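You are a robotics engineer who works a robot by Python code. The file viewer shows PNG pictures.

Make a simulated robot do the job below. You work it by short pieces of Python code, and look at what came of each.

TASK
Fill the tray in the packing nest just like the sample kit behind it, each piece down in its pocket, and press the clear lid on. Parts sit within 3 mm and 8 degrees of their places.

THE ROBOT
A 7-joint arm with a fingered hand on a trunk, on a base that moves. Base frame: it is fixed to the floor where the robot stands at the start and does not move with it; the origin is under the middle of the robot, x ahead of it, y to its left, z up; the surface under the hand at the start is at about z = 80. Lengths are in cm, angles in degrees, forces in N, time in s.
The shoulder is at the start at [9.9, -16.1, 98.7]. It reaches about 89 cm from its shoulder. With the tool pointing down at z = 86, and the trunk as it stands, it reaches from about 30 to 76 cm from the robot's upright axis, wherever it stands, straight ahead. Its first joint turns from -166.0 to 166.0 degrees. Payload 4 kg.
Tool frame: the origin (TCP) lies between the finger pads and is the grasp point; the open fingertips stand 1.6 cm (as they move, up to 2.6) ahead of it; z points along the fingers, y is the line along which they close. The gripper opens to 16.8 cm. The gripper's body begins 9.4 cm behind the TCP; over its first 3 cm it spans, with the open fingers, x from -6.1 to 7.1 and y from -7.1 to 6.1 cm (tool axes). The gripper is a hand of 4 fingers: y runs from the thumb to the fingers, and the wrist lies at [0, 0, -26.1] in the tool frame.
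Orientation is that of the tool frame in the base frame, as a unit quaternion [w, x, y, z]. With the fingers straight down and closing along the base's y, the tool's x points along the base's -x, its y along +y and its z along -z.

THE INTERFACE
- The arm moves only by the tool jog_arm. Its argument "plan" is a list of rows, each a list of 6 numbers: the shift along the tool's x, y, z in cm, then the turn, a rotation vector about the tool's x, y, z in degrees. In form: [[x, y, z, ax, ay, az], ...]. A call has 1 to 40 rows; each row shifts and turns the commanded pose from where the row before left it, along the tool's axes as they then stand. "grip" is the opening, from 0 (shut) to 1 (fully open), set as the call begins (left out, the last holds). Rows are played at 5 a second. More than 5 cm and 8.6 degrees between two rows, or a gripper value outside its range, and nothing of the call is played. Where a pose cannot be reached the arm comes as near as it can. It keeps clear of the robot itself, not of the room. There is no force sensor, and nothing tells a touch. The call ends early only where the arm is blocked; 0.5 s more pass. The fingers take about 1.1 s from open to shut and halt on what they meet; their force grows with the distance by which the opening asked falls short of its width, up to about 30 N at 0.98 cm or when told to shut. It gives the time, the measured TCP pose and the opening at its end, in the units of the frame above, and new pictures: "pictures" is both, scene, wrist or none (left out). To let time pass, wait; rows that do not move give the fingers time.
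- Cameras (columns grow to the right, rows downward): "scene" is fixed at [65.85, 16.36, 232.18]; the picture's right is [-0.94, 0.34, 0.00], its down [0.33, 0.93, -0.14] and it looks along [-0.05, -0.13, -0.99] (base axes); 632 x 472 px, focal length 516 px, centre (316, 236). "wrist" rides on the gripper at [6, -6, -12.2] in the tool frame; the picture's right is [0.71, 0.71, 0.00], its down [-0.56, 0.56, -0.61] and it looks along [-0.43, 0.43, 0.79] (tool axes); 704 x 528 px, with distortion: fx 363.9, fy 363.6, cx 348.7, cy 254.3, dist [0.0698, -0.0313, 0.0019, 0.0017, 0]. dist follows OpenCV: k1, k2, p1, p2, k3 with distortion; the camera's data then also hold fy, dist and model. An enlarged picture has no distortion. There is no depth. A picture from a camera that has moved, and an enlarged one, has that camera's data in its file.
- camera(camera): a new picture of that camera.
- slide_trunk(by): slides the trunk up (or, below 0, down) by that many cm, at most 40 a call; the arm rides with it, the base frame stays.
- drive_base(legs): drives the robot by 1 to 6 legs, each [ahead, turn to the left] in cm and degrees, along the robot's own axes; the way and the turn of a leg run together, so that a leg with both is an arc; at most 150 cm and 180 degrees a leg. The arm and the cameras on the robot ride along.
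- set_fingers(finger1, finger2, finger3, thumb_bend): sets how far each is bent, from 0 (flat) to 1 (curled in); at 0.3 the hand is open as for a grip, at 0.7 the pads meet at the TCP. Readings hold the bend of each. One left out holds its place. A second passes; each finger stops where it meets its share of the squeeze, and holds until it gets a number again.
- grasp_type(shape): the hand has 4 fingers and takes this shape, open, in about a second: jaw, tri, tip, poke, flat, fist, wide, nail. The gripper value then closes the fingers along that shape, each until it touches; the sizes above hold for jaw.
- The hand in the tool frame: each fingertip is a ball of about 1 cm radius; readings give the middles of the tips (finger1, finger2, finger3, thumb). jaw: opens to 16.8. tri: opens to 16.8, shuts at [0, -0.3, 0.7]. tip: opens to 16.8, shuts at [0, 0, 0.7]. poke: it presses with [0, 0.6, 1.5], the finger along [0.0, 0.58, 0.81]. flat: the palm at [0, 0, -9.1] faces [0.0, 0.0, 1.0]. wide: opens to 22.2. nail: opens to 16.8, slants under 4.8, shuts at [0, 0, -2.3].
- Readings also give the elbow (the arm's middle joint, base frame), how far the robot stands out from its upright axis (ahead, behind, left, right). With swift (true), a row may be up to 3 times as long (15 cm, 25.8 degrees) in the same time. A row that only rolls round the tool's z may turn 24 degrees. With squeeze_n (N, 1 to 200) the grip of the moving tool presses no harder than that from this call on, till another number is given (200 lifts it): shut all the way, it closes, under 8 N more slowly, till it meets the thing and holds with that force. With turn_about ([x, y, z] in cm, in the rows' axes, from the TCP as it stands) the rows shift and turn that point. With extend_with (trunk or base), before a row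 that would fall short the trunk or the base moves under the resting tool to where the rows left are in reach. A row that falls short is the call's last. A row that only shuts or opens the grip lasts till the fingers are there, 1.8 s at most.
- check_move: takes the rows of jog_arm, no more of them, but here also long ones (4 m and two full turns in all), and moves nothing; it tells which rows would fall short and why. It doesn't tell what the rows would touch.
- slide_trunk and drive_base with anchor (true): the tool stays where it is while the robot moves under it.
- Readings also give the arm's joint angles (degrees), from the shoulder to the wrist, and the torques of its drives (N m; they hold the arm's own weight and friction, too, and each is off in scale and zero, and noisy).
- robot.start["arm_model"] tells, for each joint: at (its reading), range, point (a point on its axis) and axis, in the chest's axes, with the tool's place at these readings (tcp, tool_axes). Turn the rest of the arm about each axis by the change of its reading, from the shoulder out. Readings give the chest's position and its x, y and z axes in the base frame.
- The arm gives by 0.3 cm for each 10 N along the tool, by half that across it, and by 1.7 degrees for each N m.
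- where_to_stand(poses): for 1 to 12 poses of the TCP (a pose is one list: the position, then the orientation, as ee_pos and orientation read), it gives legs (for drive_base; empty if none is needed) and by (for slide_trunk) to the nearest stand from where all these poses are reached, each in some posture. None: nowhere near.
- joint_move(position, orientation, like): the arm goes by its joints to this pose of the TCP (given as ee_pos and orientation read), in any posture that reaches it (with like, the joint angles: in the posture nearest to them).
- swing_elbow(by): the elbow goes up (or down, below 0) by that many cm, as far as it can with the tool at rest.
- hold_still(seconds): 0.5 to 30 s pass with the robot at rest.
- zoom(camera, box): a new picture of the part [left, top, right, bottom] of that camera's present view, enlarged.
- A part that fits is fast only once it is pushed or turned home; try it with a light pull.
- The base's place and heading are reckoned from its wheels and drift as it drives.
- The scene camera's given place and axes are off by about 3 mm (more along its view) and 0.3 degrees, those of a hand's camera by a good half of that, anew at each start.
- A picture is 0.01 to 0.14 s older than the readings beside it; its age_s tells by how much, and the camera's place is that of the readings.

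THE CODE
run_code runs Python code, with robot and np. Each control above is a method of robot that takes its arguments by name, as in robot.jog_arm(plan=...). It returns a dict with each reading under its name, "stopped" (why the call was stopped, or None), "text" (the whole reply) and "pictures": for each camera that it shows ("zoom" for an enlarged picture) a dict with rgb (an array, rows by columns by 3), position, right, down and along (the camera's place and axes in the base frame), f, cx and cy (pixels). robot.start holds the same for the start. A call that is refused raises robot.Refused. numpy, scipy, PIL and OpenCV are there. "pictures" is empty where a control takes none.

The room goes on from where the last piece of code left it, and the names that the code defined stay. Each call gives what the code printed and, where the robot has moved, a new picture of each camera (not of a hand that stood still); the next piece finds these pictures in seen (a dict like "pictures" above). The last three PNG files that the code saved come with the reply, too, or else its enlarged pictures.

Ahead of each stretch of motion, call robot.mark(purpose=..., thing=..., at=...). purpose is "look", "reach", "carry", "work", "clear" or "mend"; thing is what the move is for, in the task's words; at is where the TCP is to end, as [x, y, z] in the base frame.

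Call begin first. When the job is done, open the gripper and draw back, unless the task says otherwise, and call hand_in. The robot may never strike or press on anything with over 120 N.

Request:
begin()

```text
The code runs in /workdir/runs/start0.
clock: 0.0
ee_pos: [32.54, -18.69, 110.24]
orientation: [0.0, 0.0, 1.0, 0.0]
finger_gap: 16.78
shape: jaw
bend: [0.3, 0.3, 0.3, 0.3]
fingertips: [[9.22, -0.04, 0.79], [0.02, 9.26, 0.72], [-9.3, -0.05, 0.76], [-0.01, -9.29, 0.72]]
joint angles: [76.3, -57.4, -17.3, 107.3, -42.8, 90.0, -66.1]
joint torques: [-0.11, -0.28, -4.06, -6.79, -0.01, -0.01, -0.03]
elbow: [5.88, -14.61, 132.76]
trunk travel left (down, up): [-55.1, 3.9]
robot x, y, heading: [-0.28, -0.06, -0.0]
stands out: [43.1, 25.5, 26.7, 29.0]
chest position: [0.02, 0.04, 106.78]
chest axes: [[1.0, 0.0, 0.0], [0.0, 1.0, 0.0], [0.0, 0.0, 1.0]]
at 0 s; pictures: scene, wrist
```

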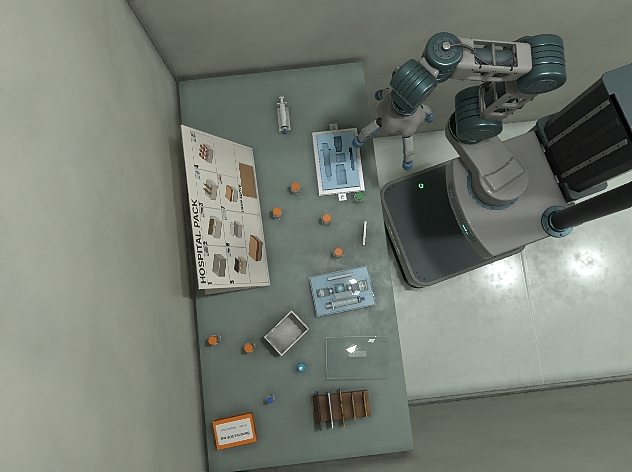

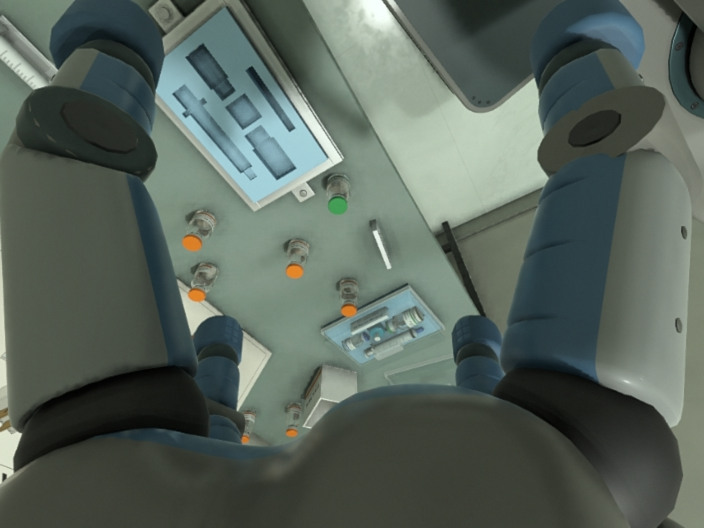

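```python
from PIL import Image
import cv2, json
print(robot.start.keys())
print(robot.start['arm_model'])
def save(p,name):
    Image.fromarray(np.asarray(p['rgb']).astype(np.uint8)).save(name)
Z={}
for n,b in dict(tray=[295,115,395,215],kit=[295,245,395,345],top=[255,80,405,230]).items():
    r=robot.zoom(camera='scene',box=b); Z[n]=r['pictures']['zoom']; save(Z[n],n+'.png')
    print({k:(v if k!='rgb' else v.shape) for k,v in Z[n].items()})
```

```text
dict_keys(['stopped', 'text', 'clock', 'ee_pos', 'orientation', 'finger_gap', 'shape', 'bend', 'fingertips', 'joint angles', 'joint torques', 'elbow', 'trunk travel left (down, up)', 'robot x, y, heading', 'stands out', 'chest position', 'chest axes', 'pictures', 'arm_model'])
{'at': [76.31, -57.42, -17.32, 107.3, -42.75, 90.02, -66.13], 'range': [[-164.0, 164.0], [-135.0, 135.0], [-84.0, 118.0], [2.0, 147.0], [-84.0, 84.0], [-115.0, 115.0], [-172.0, 172.0]], 'point': [[6.0, 0.0, -15.97], [9.93, -16.12, -7.97], [9.93, -16.12, 0.01], [5.79, -14.71, 26.11], [25.8, -21.55, 29.72], [32.65, -18.52, 29.72], [32.65, -18.53, 22.72]], 'axis': [[0.0, 0.0, -1.0], [0.0, 0.0, -1.0], [0.3238, 0.9461, 0.0], [0.3238, 0.9461, 0.0], [0.0003, -0.0002, -1.0], [-0.4045, 0.9145, -0.0003], [0.0, -0.0003, -1.0]], 'slides': [False, False, False, False, False, False, False], 'tcp': [32.65, -18.53, 3.64], 'tool_axes': [[-1.0, 0.0001, 0.0], [0.0001, 1.0, -0.0003], [0.0, -0.0003, -1.0]]}
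{'position': array([ 65.85,  16.36, 232.18]), 'right': array([-0.9411,  0.3382,  0.    ]), 'down': array([ 0.3347,  0.9315, -0.1423]), 'along': array([-0.0481, -0.1339, -0.9898]), 'f': 2436.9, 'cx': 179.1, 'cy': 571.1, 'age_s': 0.073, 'rgb': (472, 632, 3)}
{'position': array([ 65.85,  16.36, 232.18]), 'right': array([-0.9411,  0.3382,  0.    ]), 'down': array([ 0.3347,  0.9315, -0.1423]), 'along': array([-0.0481, -0.1339, -0.9898]), 'f': 2436.9, 'cx': 179.1, 'cy': -42.5, 'age_s': 0.073, 'rgb': (472, 632, 3)}
{'position': array([ 65.85,  16.36, 232.18]), 'right': array([-0.9411,  0.3382,  0.    ]), 'down': array([ 0.3347,  0.9315, -0.1423]), 'along': array([-0.0481, -0.1339, -0.9898]), 'f': 1624.6, 'cx': 271.9, 'cy': 490.9, 'age_s': 0.073, 'rgb': (472, 632, 3)}
at 0 s; pictures: tray.png, kit.png, top.png
```

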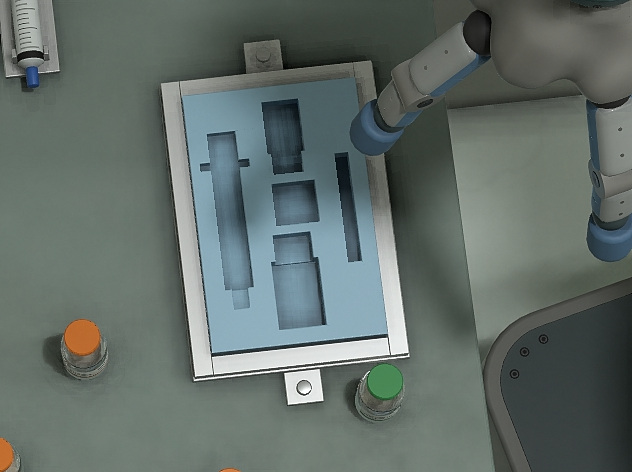

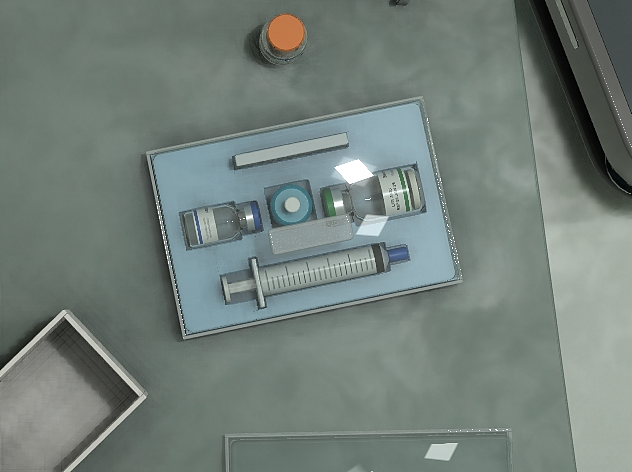

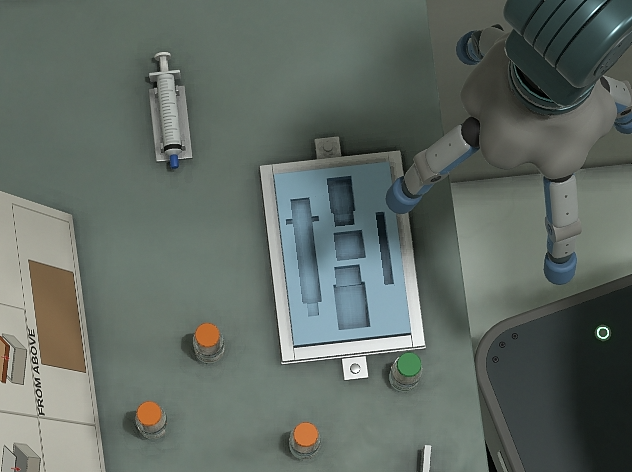

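```python
for n,b in dict(a=[245,315,405,435],b=[175,120,345,295],c=[195,325,335,460]).items():
    r=robot.zoom(camera='scene',box=b); Z[n]=r['pictures']['zoom']; save(Z[n],n+'.png')
```

```text
at 0 s; pictures: a.png, b.png, c.png
```

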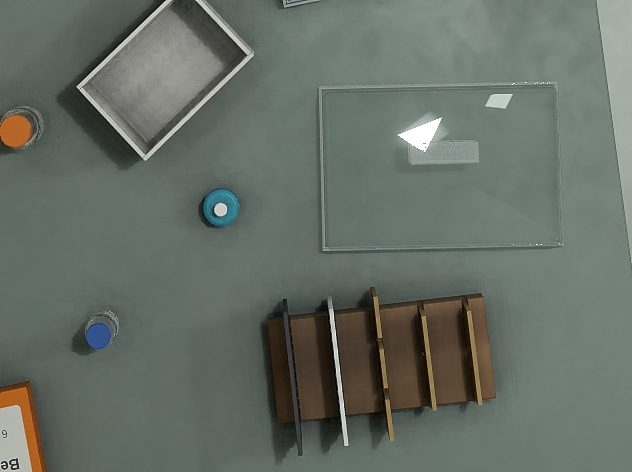

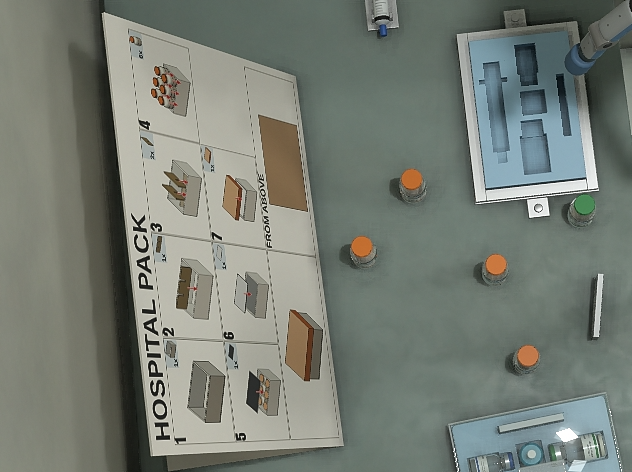

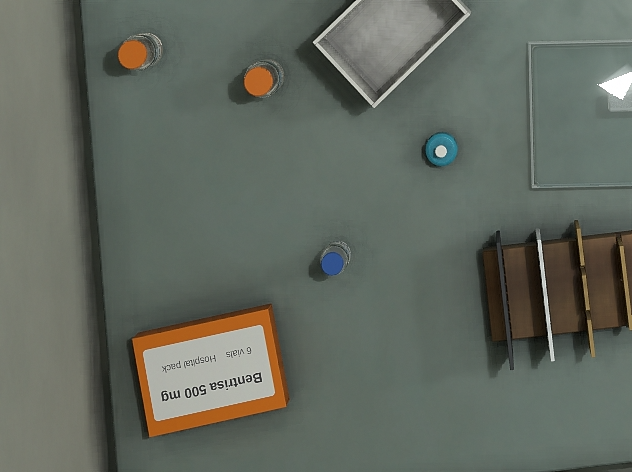

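```python
def zoom(cam,b,name=None):
    r=robot.zoom(camera=cam,box=b); p=r['pictures']['zoom']
    if name: Z[name]=p; save(p,name+'.png')
    return p
def up(p,name,k=2,box=None):
    a=np.asarray(p['rgb']).astype(np.uint8)
    if box: a=a[box[1]:box[3],box[0]:box[2]]
    Image.fromarray(cv2.resize(a,None,fx=k,fy=k,interpolation=cv2.INTER_CUBIC)).save(name)
p=zoom('scene',[302,262,382,322],'kit6'); up(p,'kit6.png')
print(p['f'])
p=zoom('scene',[290,122,396,202],'tray6'); up(p,'tray6.png')
print(p['f'])
p=zoom('wrist',[300,270,460,390],'wkit'); up(p,'wkit.png')
```

```text
4061.4
3046.1
at 0 s; pictures: kit6.png, tray6.png, wkit.png
```

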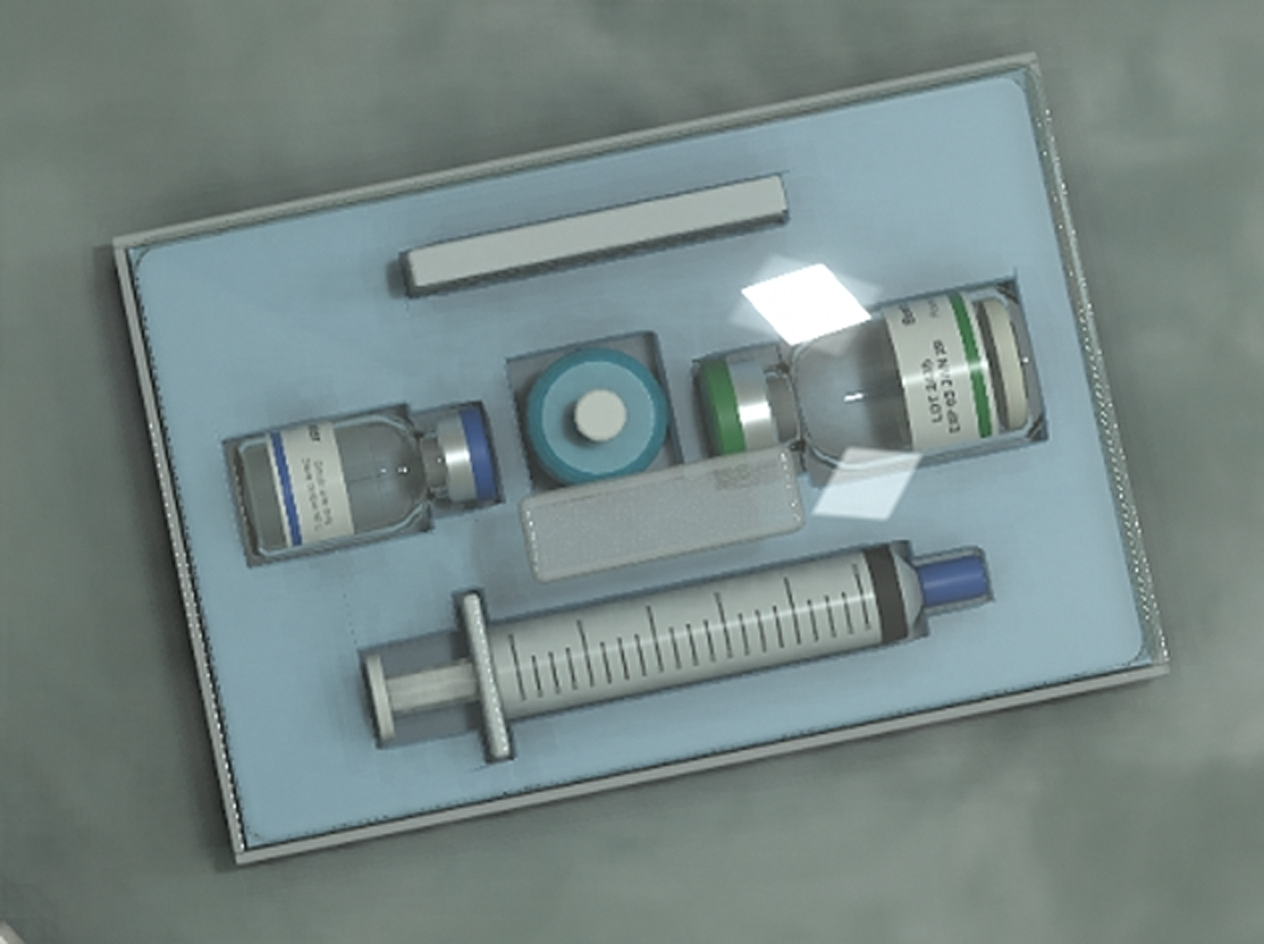

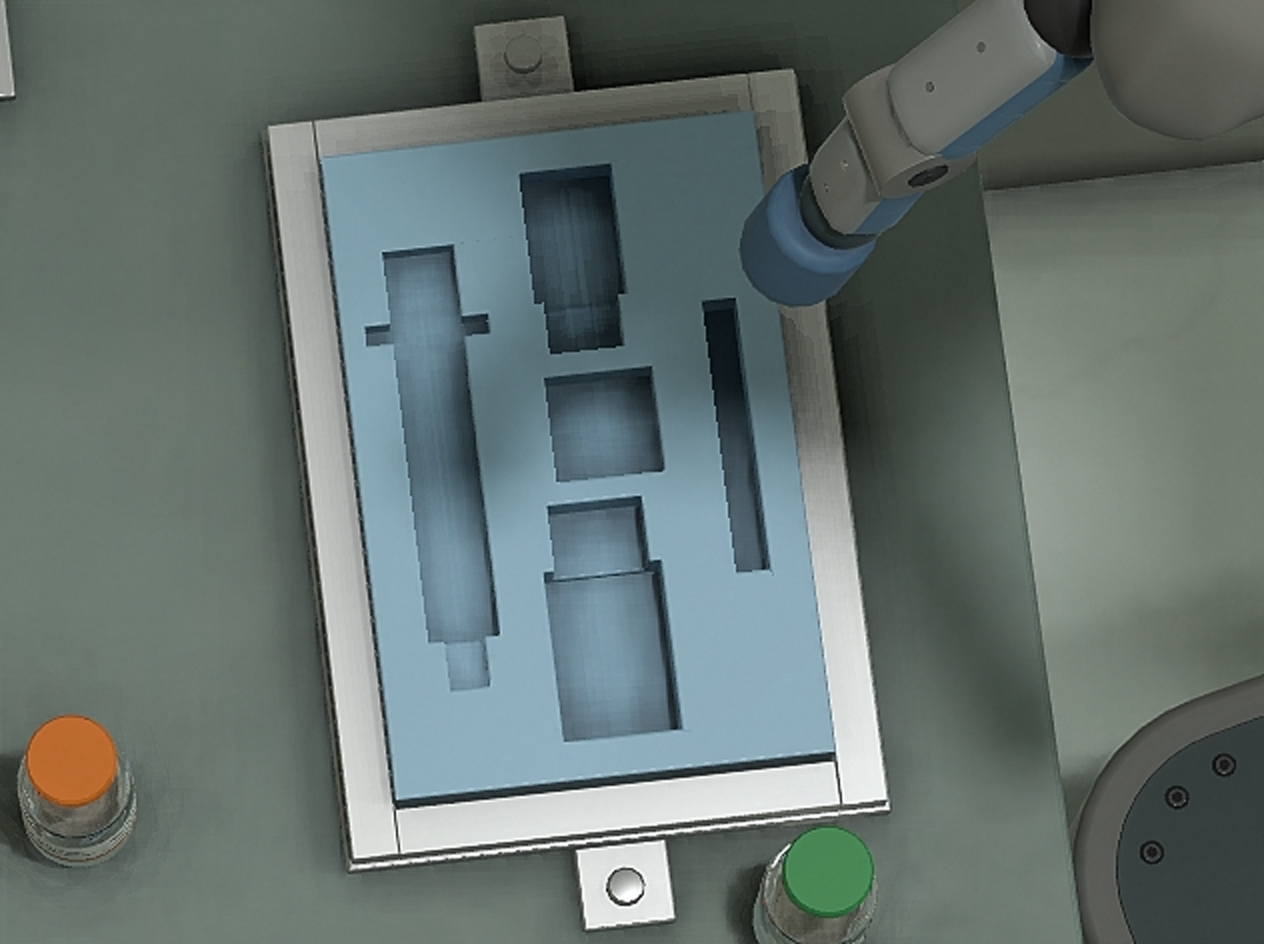

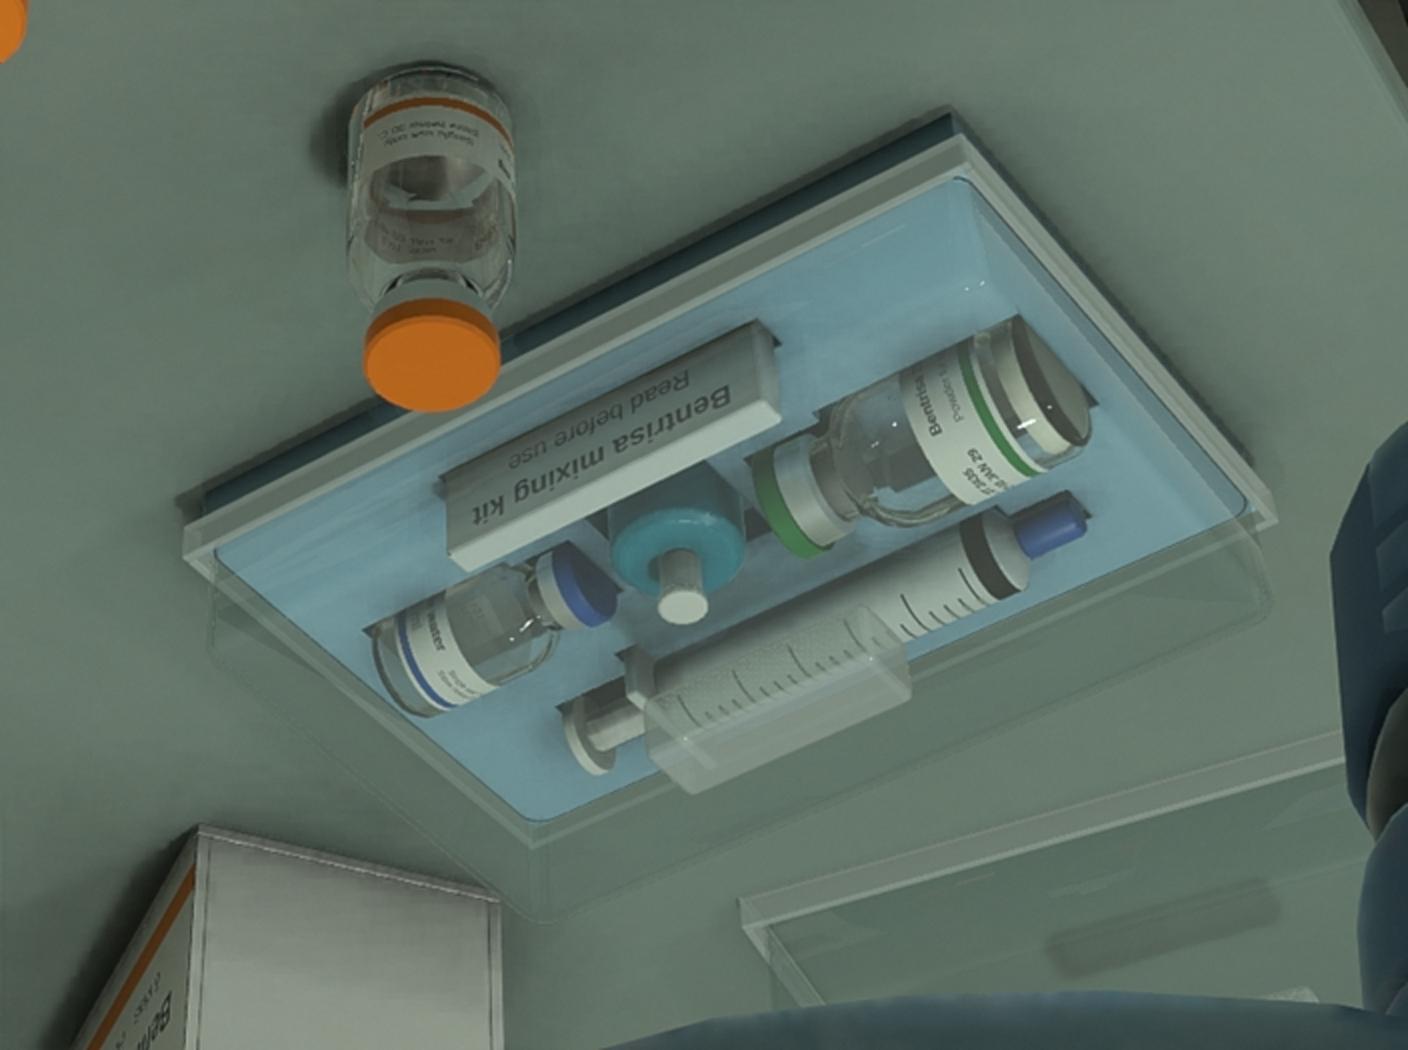

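```python
p=zoom('wrist',[140,0,380,220],'wtray'); up(p,'wtray.png')
p=zoom('wrist',[280,160,420,280],'wgreen'); up(p,'wgreen.png')
p=zoom('scene',[245,88,325,148],'syr6'); up(p,'syr6.png')
for k in ['wtray','wgreen','wkit']: print({a:(v if a!='rgb' else v.shape) for a,v in Z[k].items()})
```

```text
{'position': array([ 26.62, -24.73, 122.55]), 'right': array([-7.074e-01,  7.068e-01, -2.000e-04]), 'down': array([0.5577, 0.5583, 0.6142]), 'along': array([ 0.4342,  0.4344, -0.7891]), 'f': 888.6, 'cx': 564.5, 'cy': 607.7, 'age_s': 0.04, 'rgb': (525, 704, 3)}
{'position': array([ 26.62, -24.73, 122.55]), 'right': array([-7.074e-01,  7.068e-01, -2.000e-04]), 'down': array([0.5577, 0.5583, 0.6142]), 'along': array([ 0.4342,  0.4344, -0.7891]), 'f': 1594.7, 'cx': 346.5, 'cy': 412.2, 'age_s': 0.04, 'rgb': (525, 704, 3)}
{'position': array([ 26.62, -24.73, 122.55]), 'right': array([-7.074e-01,  7.068e-01, -2.000e-04]), 'down': array([0.5577, 0.5583, 0.6142]), 'along': array([ 0.4342,  0.4344, -0.7891]), 'f': 1609.0, 'cx': 215.3, 'cy': -68.7, 'age_s': 0.04, 'rgb': (525, 704, 3)}
at 0 s; pictures: wtray.png, wgreen.png, syr6.png
```

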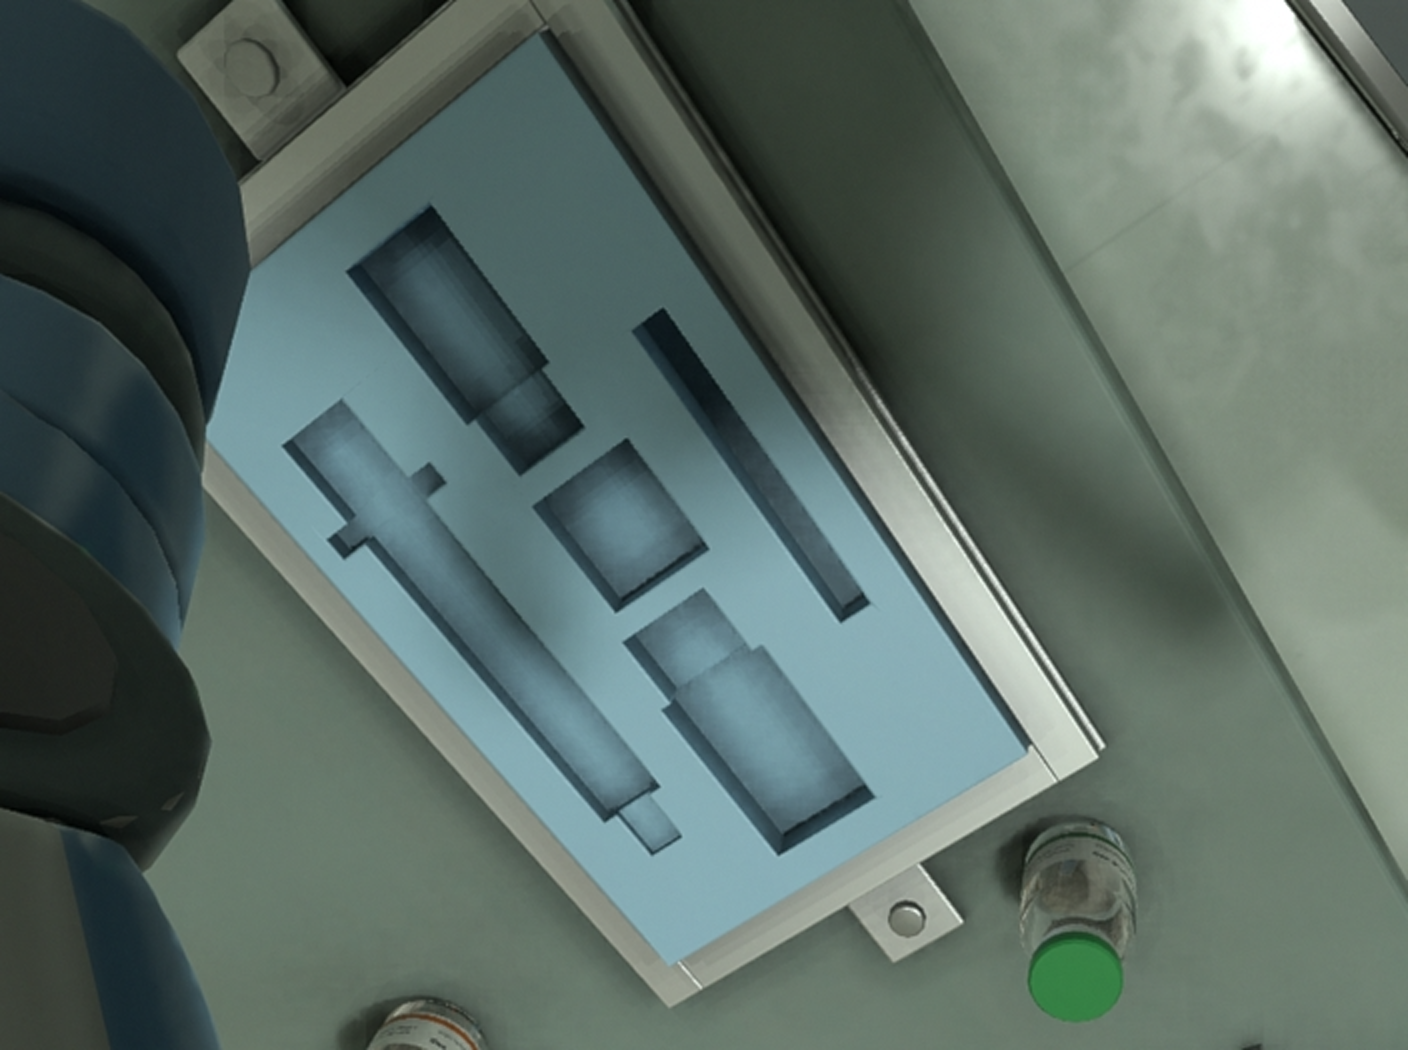

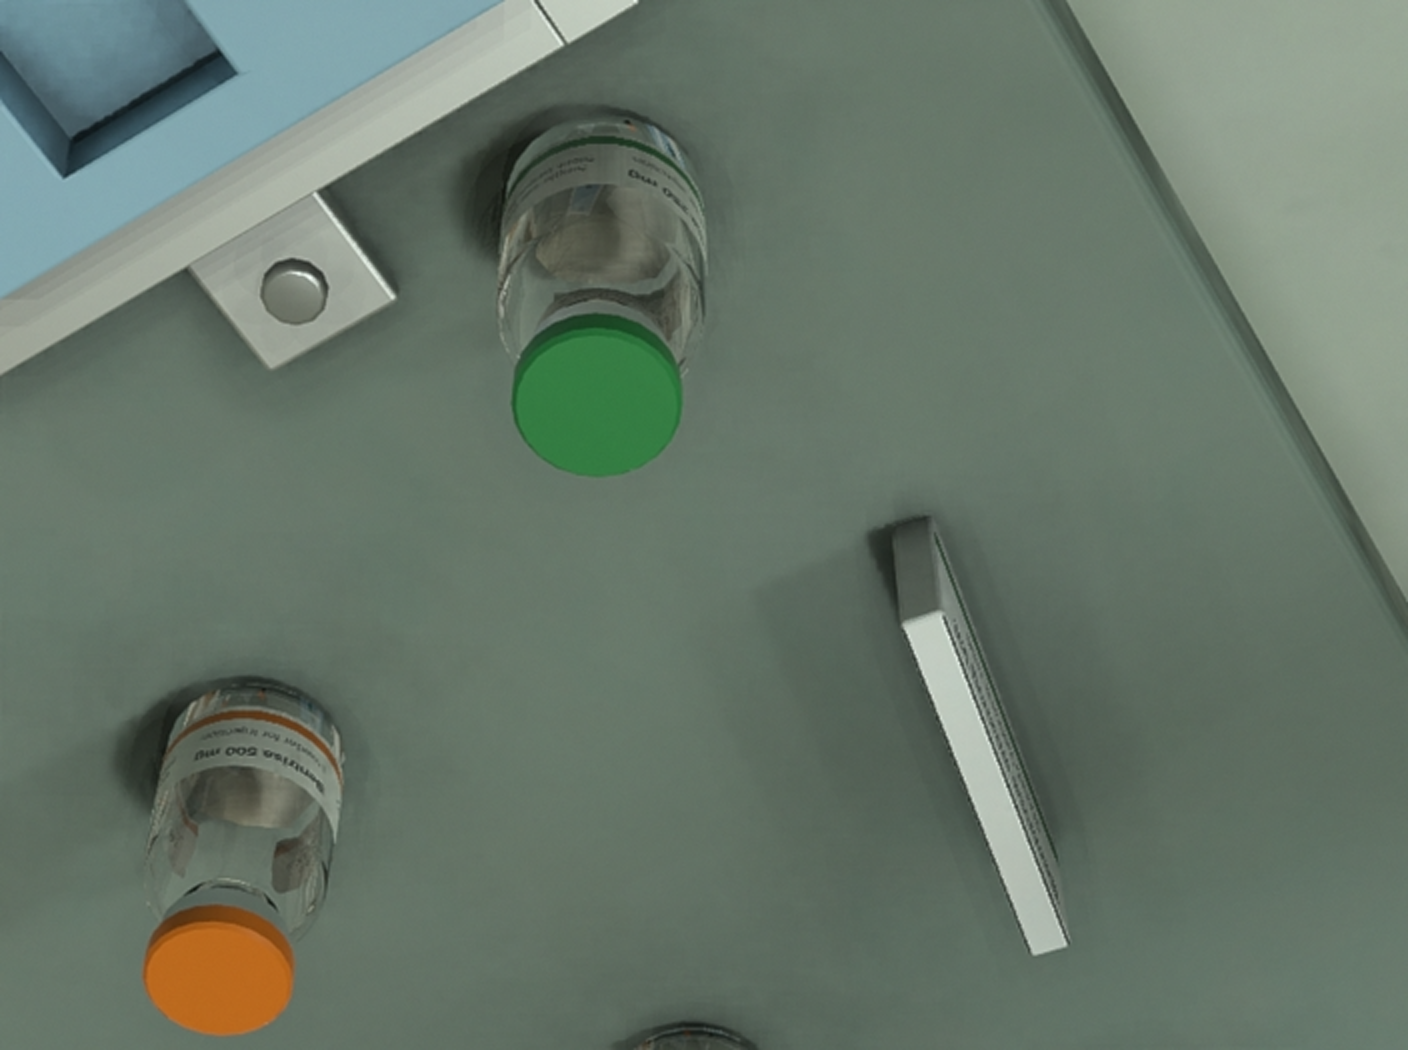

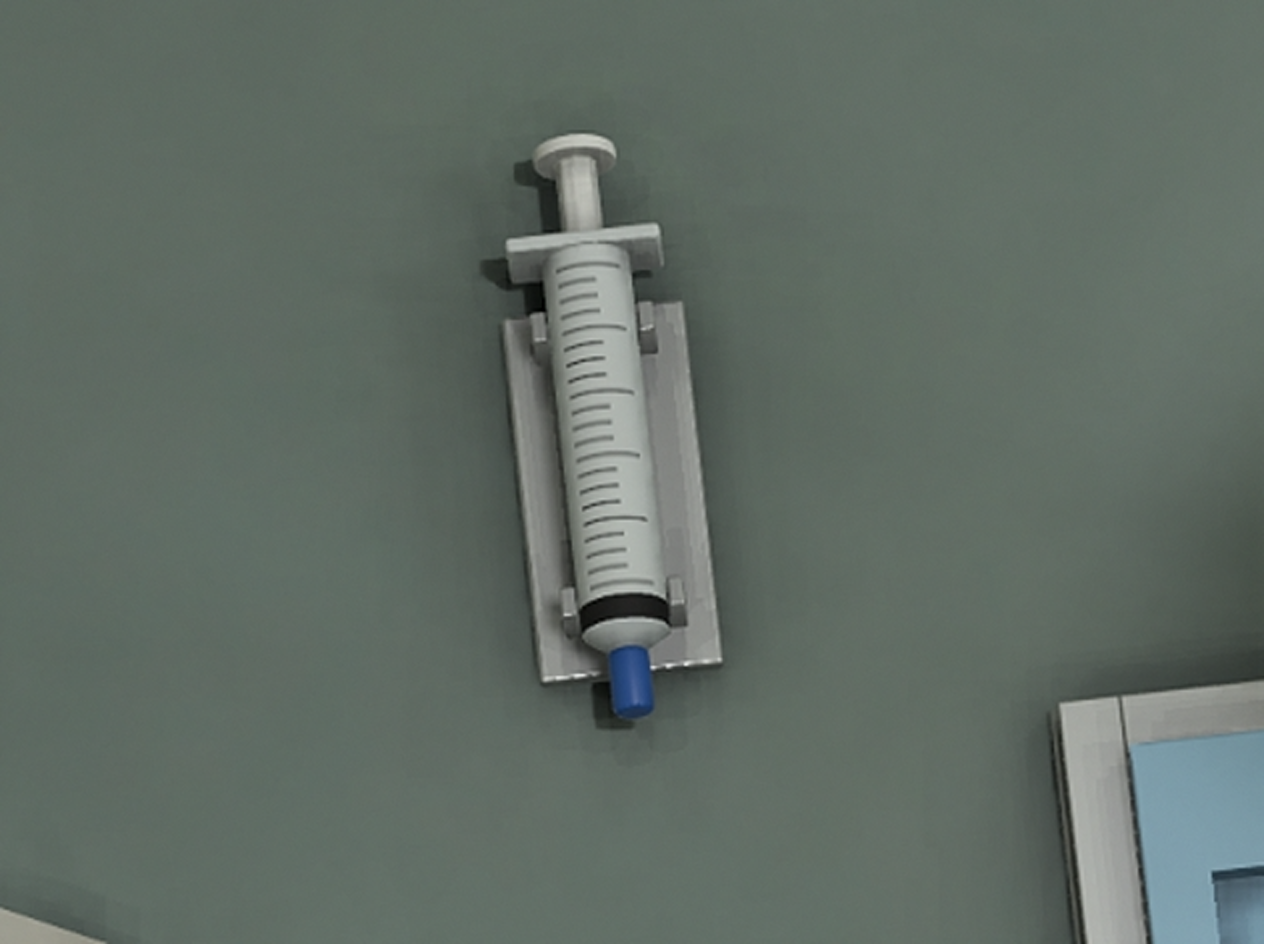

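```python
np.set_printoptions(precision=2,suppress=True,linewidth=150)
def ray(p,u,v,k=1):
    u/=k; v/=k
    d=np.array(p['along'])+np.array(p['right'])*(u-p['cx'])/p['f']+np.array(p['down'])*(v-p['cy'])/p['f']
    return np.array(p['position'],float),d/np.linalg.norm(d)
def onz(p,u,v,z,k=1):
    o,d=ray(p,u,v,k); return o+d*(z-o[2])/d[2]
def tri(*rays):
    A=np.zeros((3,3)); b=np.zeros(3)
    for o,d in rays:
        M=np.eye(3)-np.outer(d,d); A+=M; b+=M@o
    x=np.linalg.solve(A,b)
    return x,[round(float(np.linalg.norm(np.cross(x-o,d))),2) for o,d in rays]
def proj(p,X,k=1):
    d=np.array(X)-p['position']; z=d@p['along']
    return np.array([(p['cx']+p['f']*(d@p['right'])/z)*k,(p['cy']+p['f']*(d@p['down'])/z)*k])
C={'bl':((520,173),(346,271)),'br':((611,164),(431,204)),'a1':((544,378),(533,506)),'a2':((652,366),(627,438)),'a3':((664,470),(709,548)),'a4':((557,482),(616,612)),
'gl':((564,742),(779,855)),'gr':((683,729),(875,797)),'l1':((702,301),(632,329)),'l2':((736,297),(663,308)),'l3':((771,570),(871,603)),'l4':((737,573),(841,623)),
's1':((383,252),(282,445)),'s2':((453,245),(342,399)),'s3':((451,691),(652,855)),'s4':((490,687),(682,836)),'trt':((753,111),(541,33)),'trb':((835,752),(1029,752)),'tlb':((394,801),(669,965)),
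'nest_lb':((350,860),(670,1007)),'nest_rb':((888,800),(1099,757)),'tab1':((586,930),(893,962)),'tab2':((675,919),(963,921)),'bolt':((625,886),(907,919)),'green':((829,871),(1076,982))}
for n,(a,b) in C.items():
    print(n,*tri(ray(Z['tray6'],*a,2),ray(Z['wtray'],*b,2)))
p=zoom('scene',[322,185,402,255],'leaf6'); up(p,'leaf6.png')
p=zoom('scene',[318,326,398,390],'lid6'); up(p,'lid6.png')
p=zoom('scene',[248,352,328,412],'ad6'); up(p,'ad6.png')
```

```text
bl [ 43.23 -31.06  81.25] [0.11, 0.11]
br [ 40.93 -30.49  81.18] [0.09, 0.09]
a1 [ 44.52 -25.69  81.23] [0.07, 0.07]
a2 [ 41.81 -25.04  81.26] [0.07, 0.07]
a3 [ 42.47 -22.35  81.24] [0.06, 0.06]
a4 [ 45.16 -22.98  81.28] [0.07, 0.07]
gl [ 47.34 -16.49  81.37] [0.05, 0.05]
gr [ 44.39 -15.78  81.39] [0.06, 0.06]
l1 [ 39.98 -26.26  81.11] [0.06, 0.06]
l2 [ 39.14 -26.03  81.23] [0.06, 0.06]
l3 [ 40.81 -18.94  81.26] [0.05, 0.05]
l4 [ 41.66 -19.14  81.3 ] [0.04, 0.04]
s1 [ 47.27 -30.26  81.31] [0.12, 0.12]
s2 [ 45.51 -29.83  81.27] [0.11, 0.11]
s3 [ 49.6  -18.73  81.38] [0.09, 0.09]
s4 [ 48.63 -18.5   81.37] [0.09, 0.09]
trt [ 36.93 -30.63  80.92] [0.05, 0.05]
trb [ 40.91 -13.9   81.26] [0.0, 0.0]
tlb [ 51.93 -16.53  81.35] [0.08, 0.08]
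nest_lb [ 53.43 -15.61  80.64] [0.06, 0.06]
nest_rb [ 39.98 -12.4   80.63] [0.01, 0.01]
tab1 [ 48.35 -12.    79.99] [0.08, 0.08]
tab2 [ 46.09 -11.49  79.94] [0.05, 0.05]
bolt [ 47.01 -12.67  80.17] [0.04, 0.04]
green [ 42.83 -10.28  85.61] [0.02, 0.02]
at 0 s; pictures: leaf6.png, lid6.png, ad6.png
```

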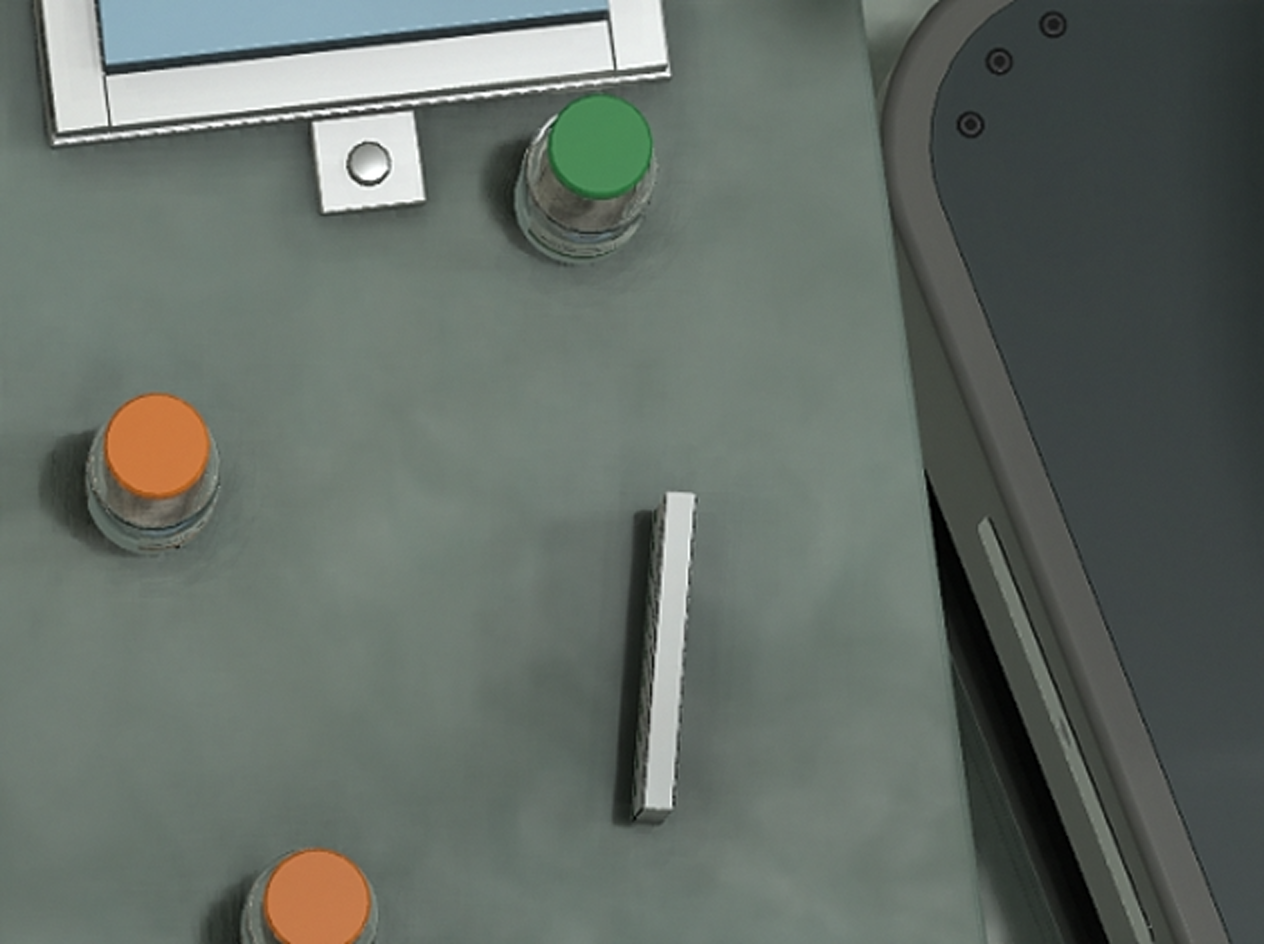

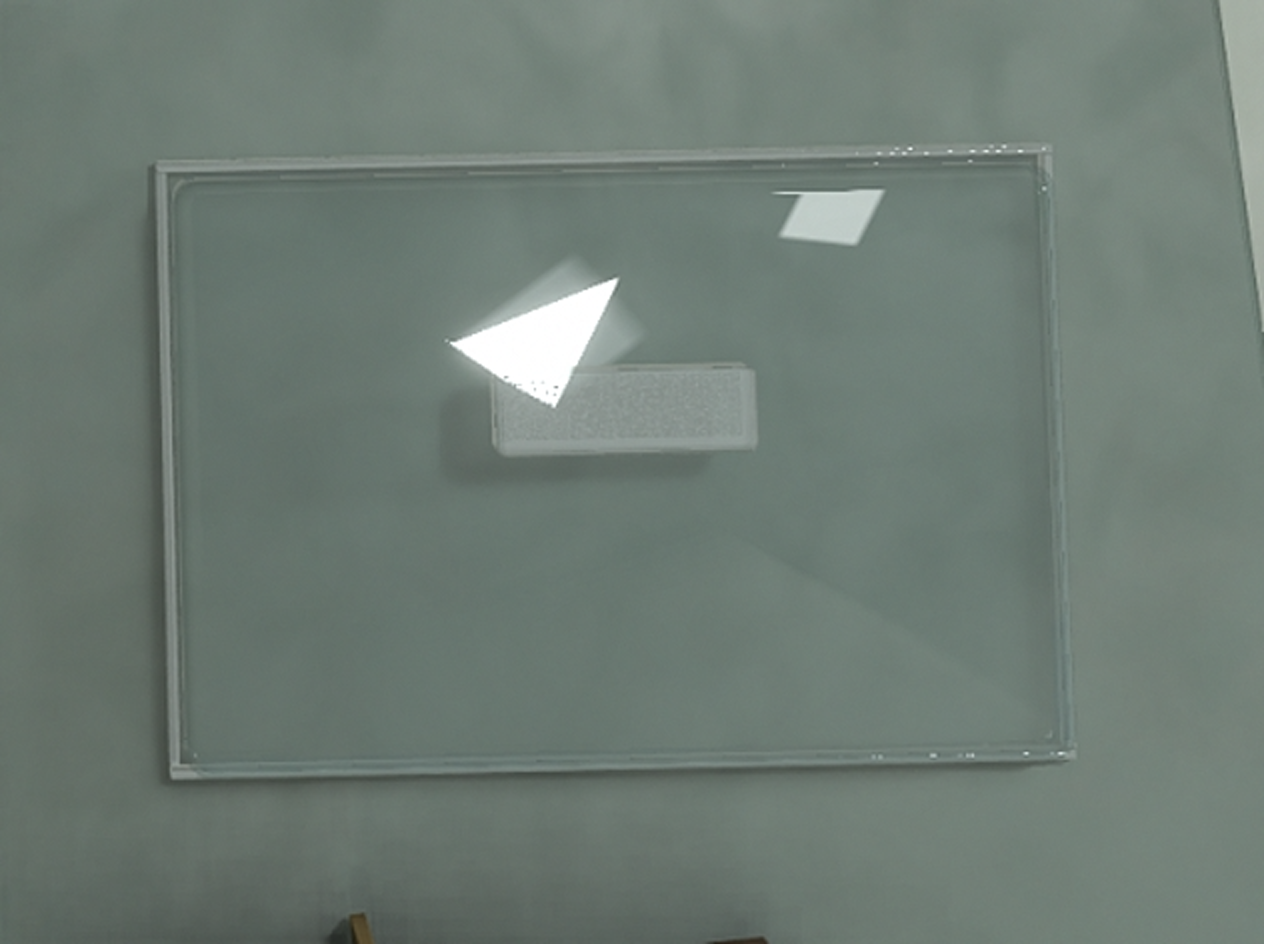

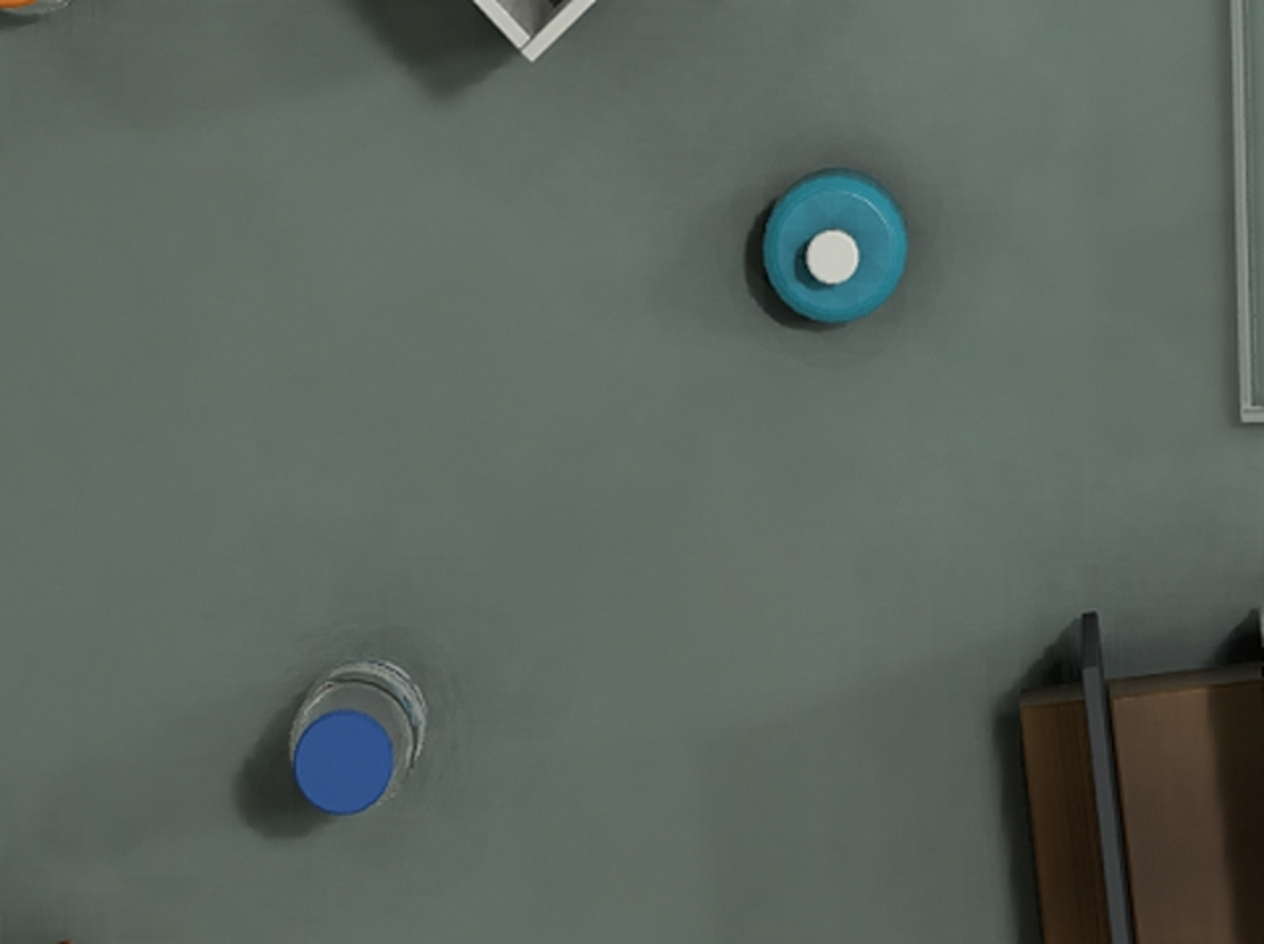

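```python
K={'adtop':((600,415),(683,606)),'lf1':((407,251),(447,553)),'lf2':((780,175),(764,400)),'lf3':((787,211),(782,419)),'lf4':((414,287),(463,572)),
'rib3':((806,526),(912,697)),'rib4':((537,583),(693,794)),'rim1':((113,238),(183,556)),'rim2':((1036,53),(963,166)),'rim3':((1168,672),(1277,519)),'rim4':((238,864),(530,848)),
'pk_g':((1016,277),(1017,315)),'pk_g2':((1048,439),(1099,405)),'pk_b':((221,440),(361,630)),'pk_s':((359,650),(556,708)),'adbody':((598,413),(678,551))}
for n,(a,b) in K.items():
    print(n,*tri(ray(Z['kit6'],*a,2),ray(Z['wkit'],*b,2)))
L={'t1':((665,491),(902,624)),'t2':((696,492),(943,612)),'t3':((672,811),(1069,946)),'t4':((641,810),(1032,955)),'green':((601,145),(597,405)),'or':((157,445),(219,978))}
for n,(a,b) in L.items():
    print(n,*tri(ray(Z['leaf6'],*a,2),ray(Z['wgreen'],*b,2)))
print('lid rim1',tri(ray(Z['lid6'],153,163,2),ray(Z['wkit'],741,930,2)))
for z in [80.3]:
    print('lid',[onz(Z['lid6'],*a,z,2) for a in [(153,163),(1052,144),(1076,759),(170,780)]])
print('adapter',onz(Z['ad6'],832,257,82.8,2),'blue',onz(Z['ad6'],343,763,84.3,2))
print('syr',[onz(Z['syr6'],*a,81.6,2) for a in [(574,148),(583,245),(633,712)]])
S0=robot.start['pictures']['scene']
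for n,a in dict(o1=(295,188),o2=(277,213),o3=(326,219),o4=(338,252),o5=(248,348),o6=(212,341)).items(): print(n,onz(S0,*a,85.5))
print('table',[onz(S0,*a,79.7) for a in [(178,81),(362,61),(413,449),(208,472)]])
print('box',[onz(S0,*a,85) for a in [(264,337),(292,311),(309,329),(281,356)]])
print('rack',[onz(S0,*a,84) for a in [(316,391),(330,390),(340,388),(352,391),(364,390),(321,430)]])
```

```text
adtop [57.33 12.81 83.34] [0.06, 0.06]
lf1 [59.61  8.79 83.09] [0.06, 0.06]
lf2 [52.68  9.82 83.11] [0.04, 0.04]
lf3 [52.79 10.47 83.06] [0.05, 0.05]
lf4 [59.74  9.42 83.09] [0.11, 0.11]
rib3 [54.64 15.97 85.17] [0.07, 0.07]
rib4 [59.51 15.3  85.13] [0.04, 0.04]
rim1 [64.61  6.61 81.5 ] [0.1, 0.1]
rim2 [47.31  9.21 81.52] [0.08, 0.08]
rim3 [48.99 20.74 81.46] [0.04, 0.04]
rim4 [66.33 18.17 81.53] [0.13, 0.13]
pk_g [49.08 12.97 81.3 ] [0.07, 0.07]
pk_g2 [49.55 15.99 81.24] [0.05, 0.05]
pk_b [63.97 10.8  81.27] [0.08, 0.08]
pk_s [62.88 15.29 81.33] [0.08, 0.08]
adbody [57.28 12.73 82.09] [0.06, 0.06]
t1 [43.7  -3.15 82.48] [0.0, 0.0]
t2 [43.08 -2.9  82.53] [0.01, 0.01]
t3 [46.05  3.47 82.52] [0.03, 0.03]
t4 [46.65  3.23 82.45] [0.02, 0.02]
green [ 42.83 -10.29  85.63] [0.02, 0.02]
or [54.07 -7.39 85.68] [0.06, 0.06]
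lid rim1 (array([65.92, 24.45, 80.74]), [0.08, 0.08])
lid [array([65.86, 24.52, 80.3 ]), array([49.14, 30.14, 80.3 ]), array([52.88, 41.25, 80.3 ]), array([69.55, 35.68, 80.3 ])]
adapter [75.39 30.16 82.8 ] blue [86.29 35.29 84.3 ]
syr [array([ 54.03, -47.99,  81.6 ]), array([ 54.51, -46.06,  81.6 ]), array([ 56.72, -36.82,  81.6 ])]
o1 [ 59.7  -18.83  85.5 ]
o2 [ 67.05 -13.61  85.5 ]
o3 [54.33 -7.17 85.5 ]
o4 [54.37  2.99 85.5 ]
o5 [87.18 19.76 85.5 ]
o6 [96.02 14.55 85.5 ]
table [array([ 82.43, -64.78,  79.7 ]), array([ 26.11, -51.57,  79.7 ]), array([53.22, 62.01, 79.7 ]), array([109.47,  48.33,  79.7 ])]
box [array([82.07, 18.42, 85.  ]), array([72.3 , 14.28, 85.  ]), array([69.47, 20.61, 85.  ]), array([79.3 , 24.95, 85.  ])]
rack [array([73.37, 37.28, 84.  ]), array([69.61, 38.34, 84.  ]), array([66.81, 38.77, 84.  ]), array([63.95, 40.66, 84.  ]), array([60.72, 41.54, 84.  ]), array([75.59, 47.52, 84.  ])]
at 0 s; pictures: none, as the robot has not moved
```

```python
p=zoom('scene',[345,70,465,180],'hand'); up(p,'hand.png')
print(robot.start['text'])
K={'syrtip':((985,573),(1073,519)),'syrback':((375,697),(590,738)),'gcap':((708,410),(782,505)),'gbot':((1030,358),(1050,382)),'bcap':((487,451),(588,584)),'flange1':((470,593),(633,690))}
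for n,(a,b) in K.items():
    print(n,*tri(ray(Z['kit6'],*a,2),ray(Z['wkit'],*b,2)))
p=zoom('scene',[370,120,570,300],'base'); up(p,'base.png')
```

```text
clock: 0.0
ee_pos: [32.54, -18.69, 110.24]
orientation: [0.0, 0.0, 1.0, 0.0]
finger_gap: 16.78
shape: jaw
bend: [0.3, 0.3, 0.3, 0.3]
fingertips: [[9.22, -0.04, 0.79], [0.02, 9.26, 0.72], [-9.3, -0.05, 0.76], [-0.01, -9.29, 0.72]]
joint angles: [76.3, -57.4, -17.3, 107.3, -42.8, 90.0, -66.1]
joint torques: [-0.11, -0.28, -4.06, -6.79, -0.01, -0.01, -0.03]
elbow: [5.88, -14.61, 132.76]
trunk travel left (down, up): [-55.1, 3.9]
robot x, y, heading: [-0.28, -0.06, -0.0]
stands out: [43.1, 25.5, 26.7, 29.0]
chest position: [0.02, 0.04, 106.78]
chest axes: [[1.0, 0.0, 0.0], [0.0, 1.0, 0.0], [0.0, 0.0, 1.0]]
syrtip [51.61 17.85 81.62] [0.12, 0.12]
syrback [62.88 16.22 81.58] [0.04, 0.04]
gcap [55.28 13.4  81.76] [0.0, 0.0]
gbot [49.47 14.43 81.73] [0.14, 0.14]
bcap [59.46 12.64 81.66] [0.12, 0.12]
flange1 [60.61 15.03 82.26] [0.05, 0.05]
at 0 s; pictures: hand.png, base.png
```

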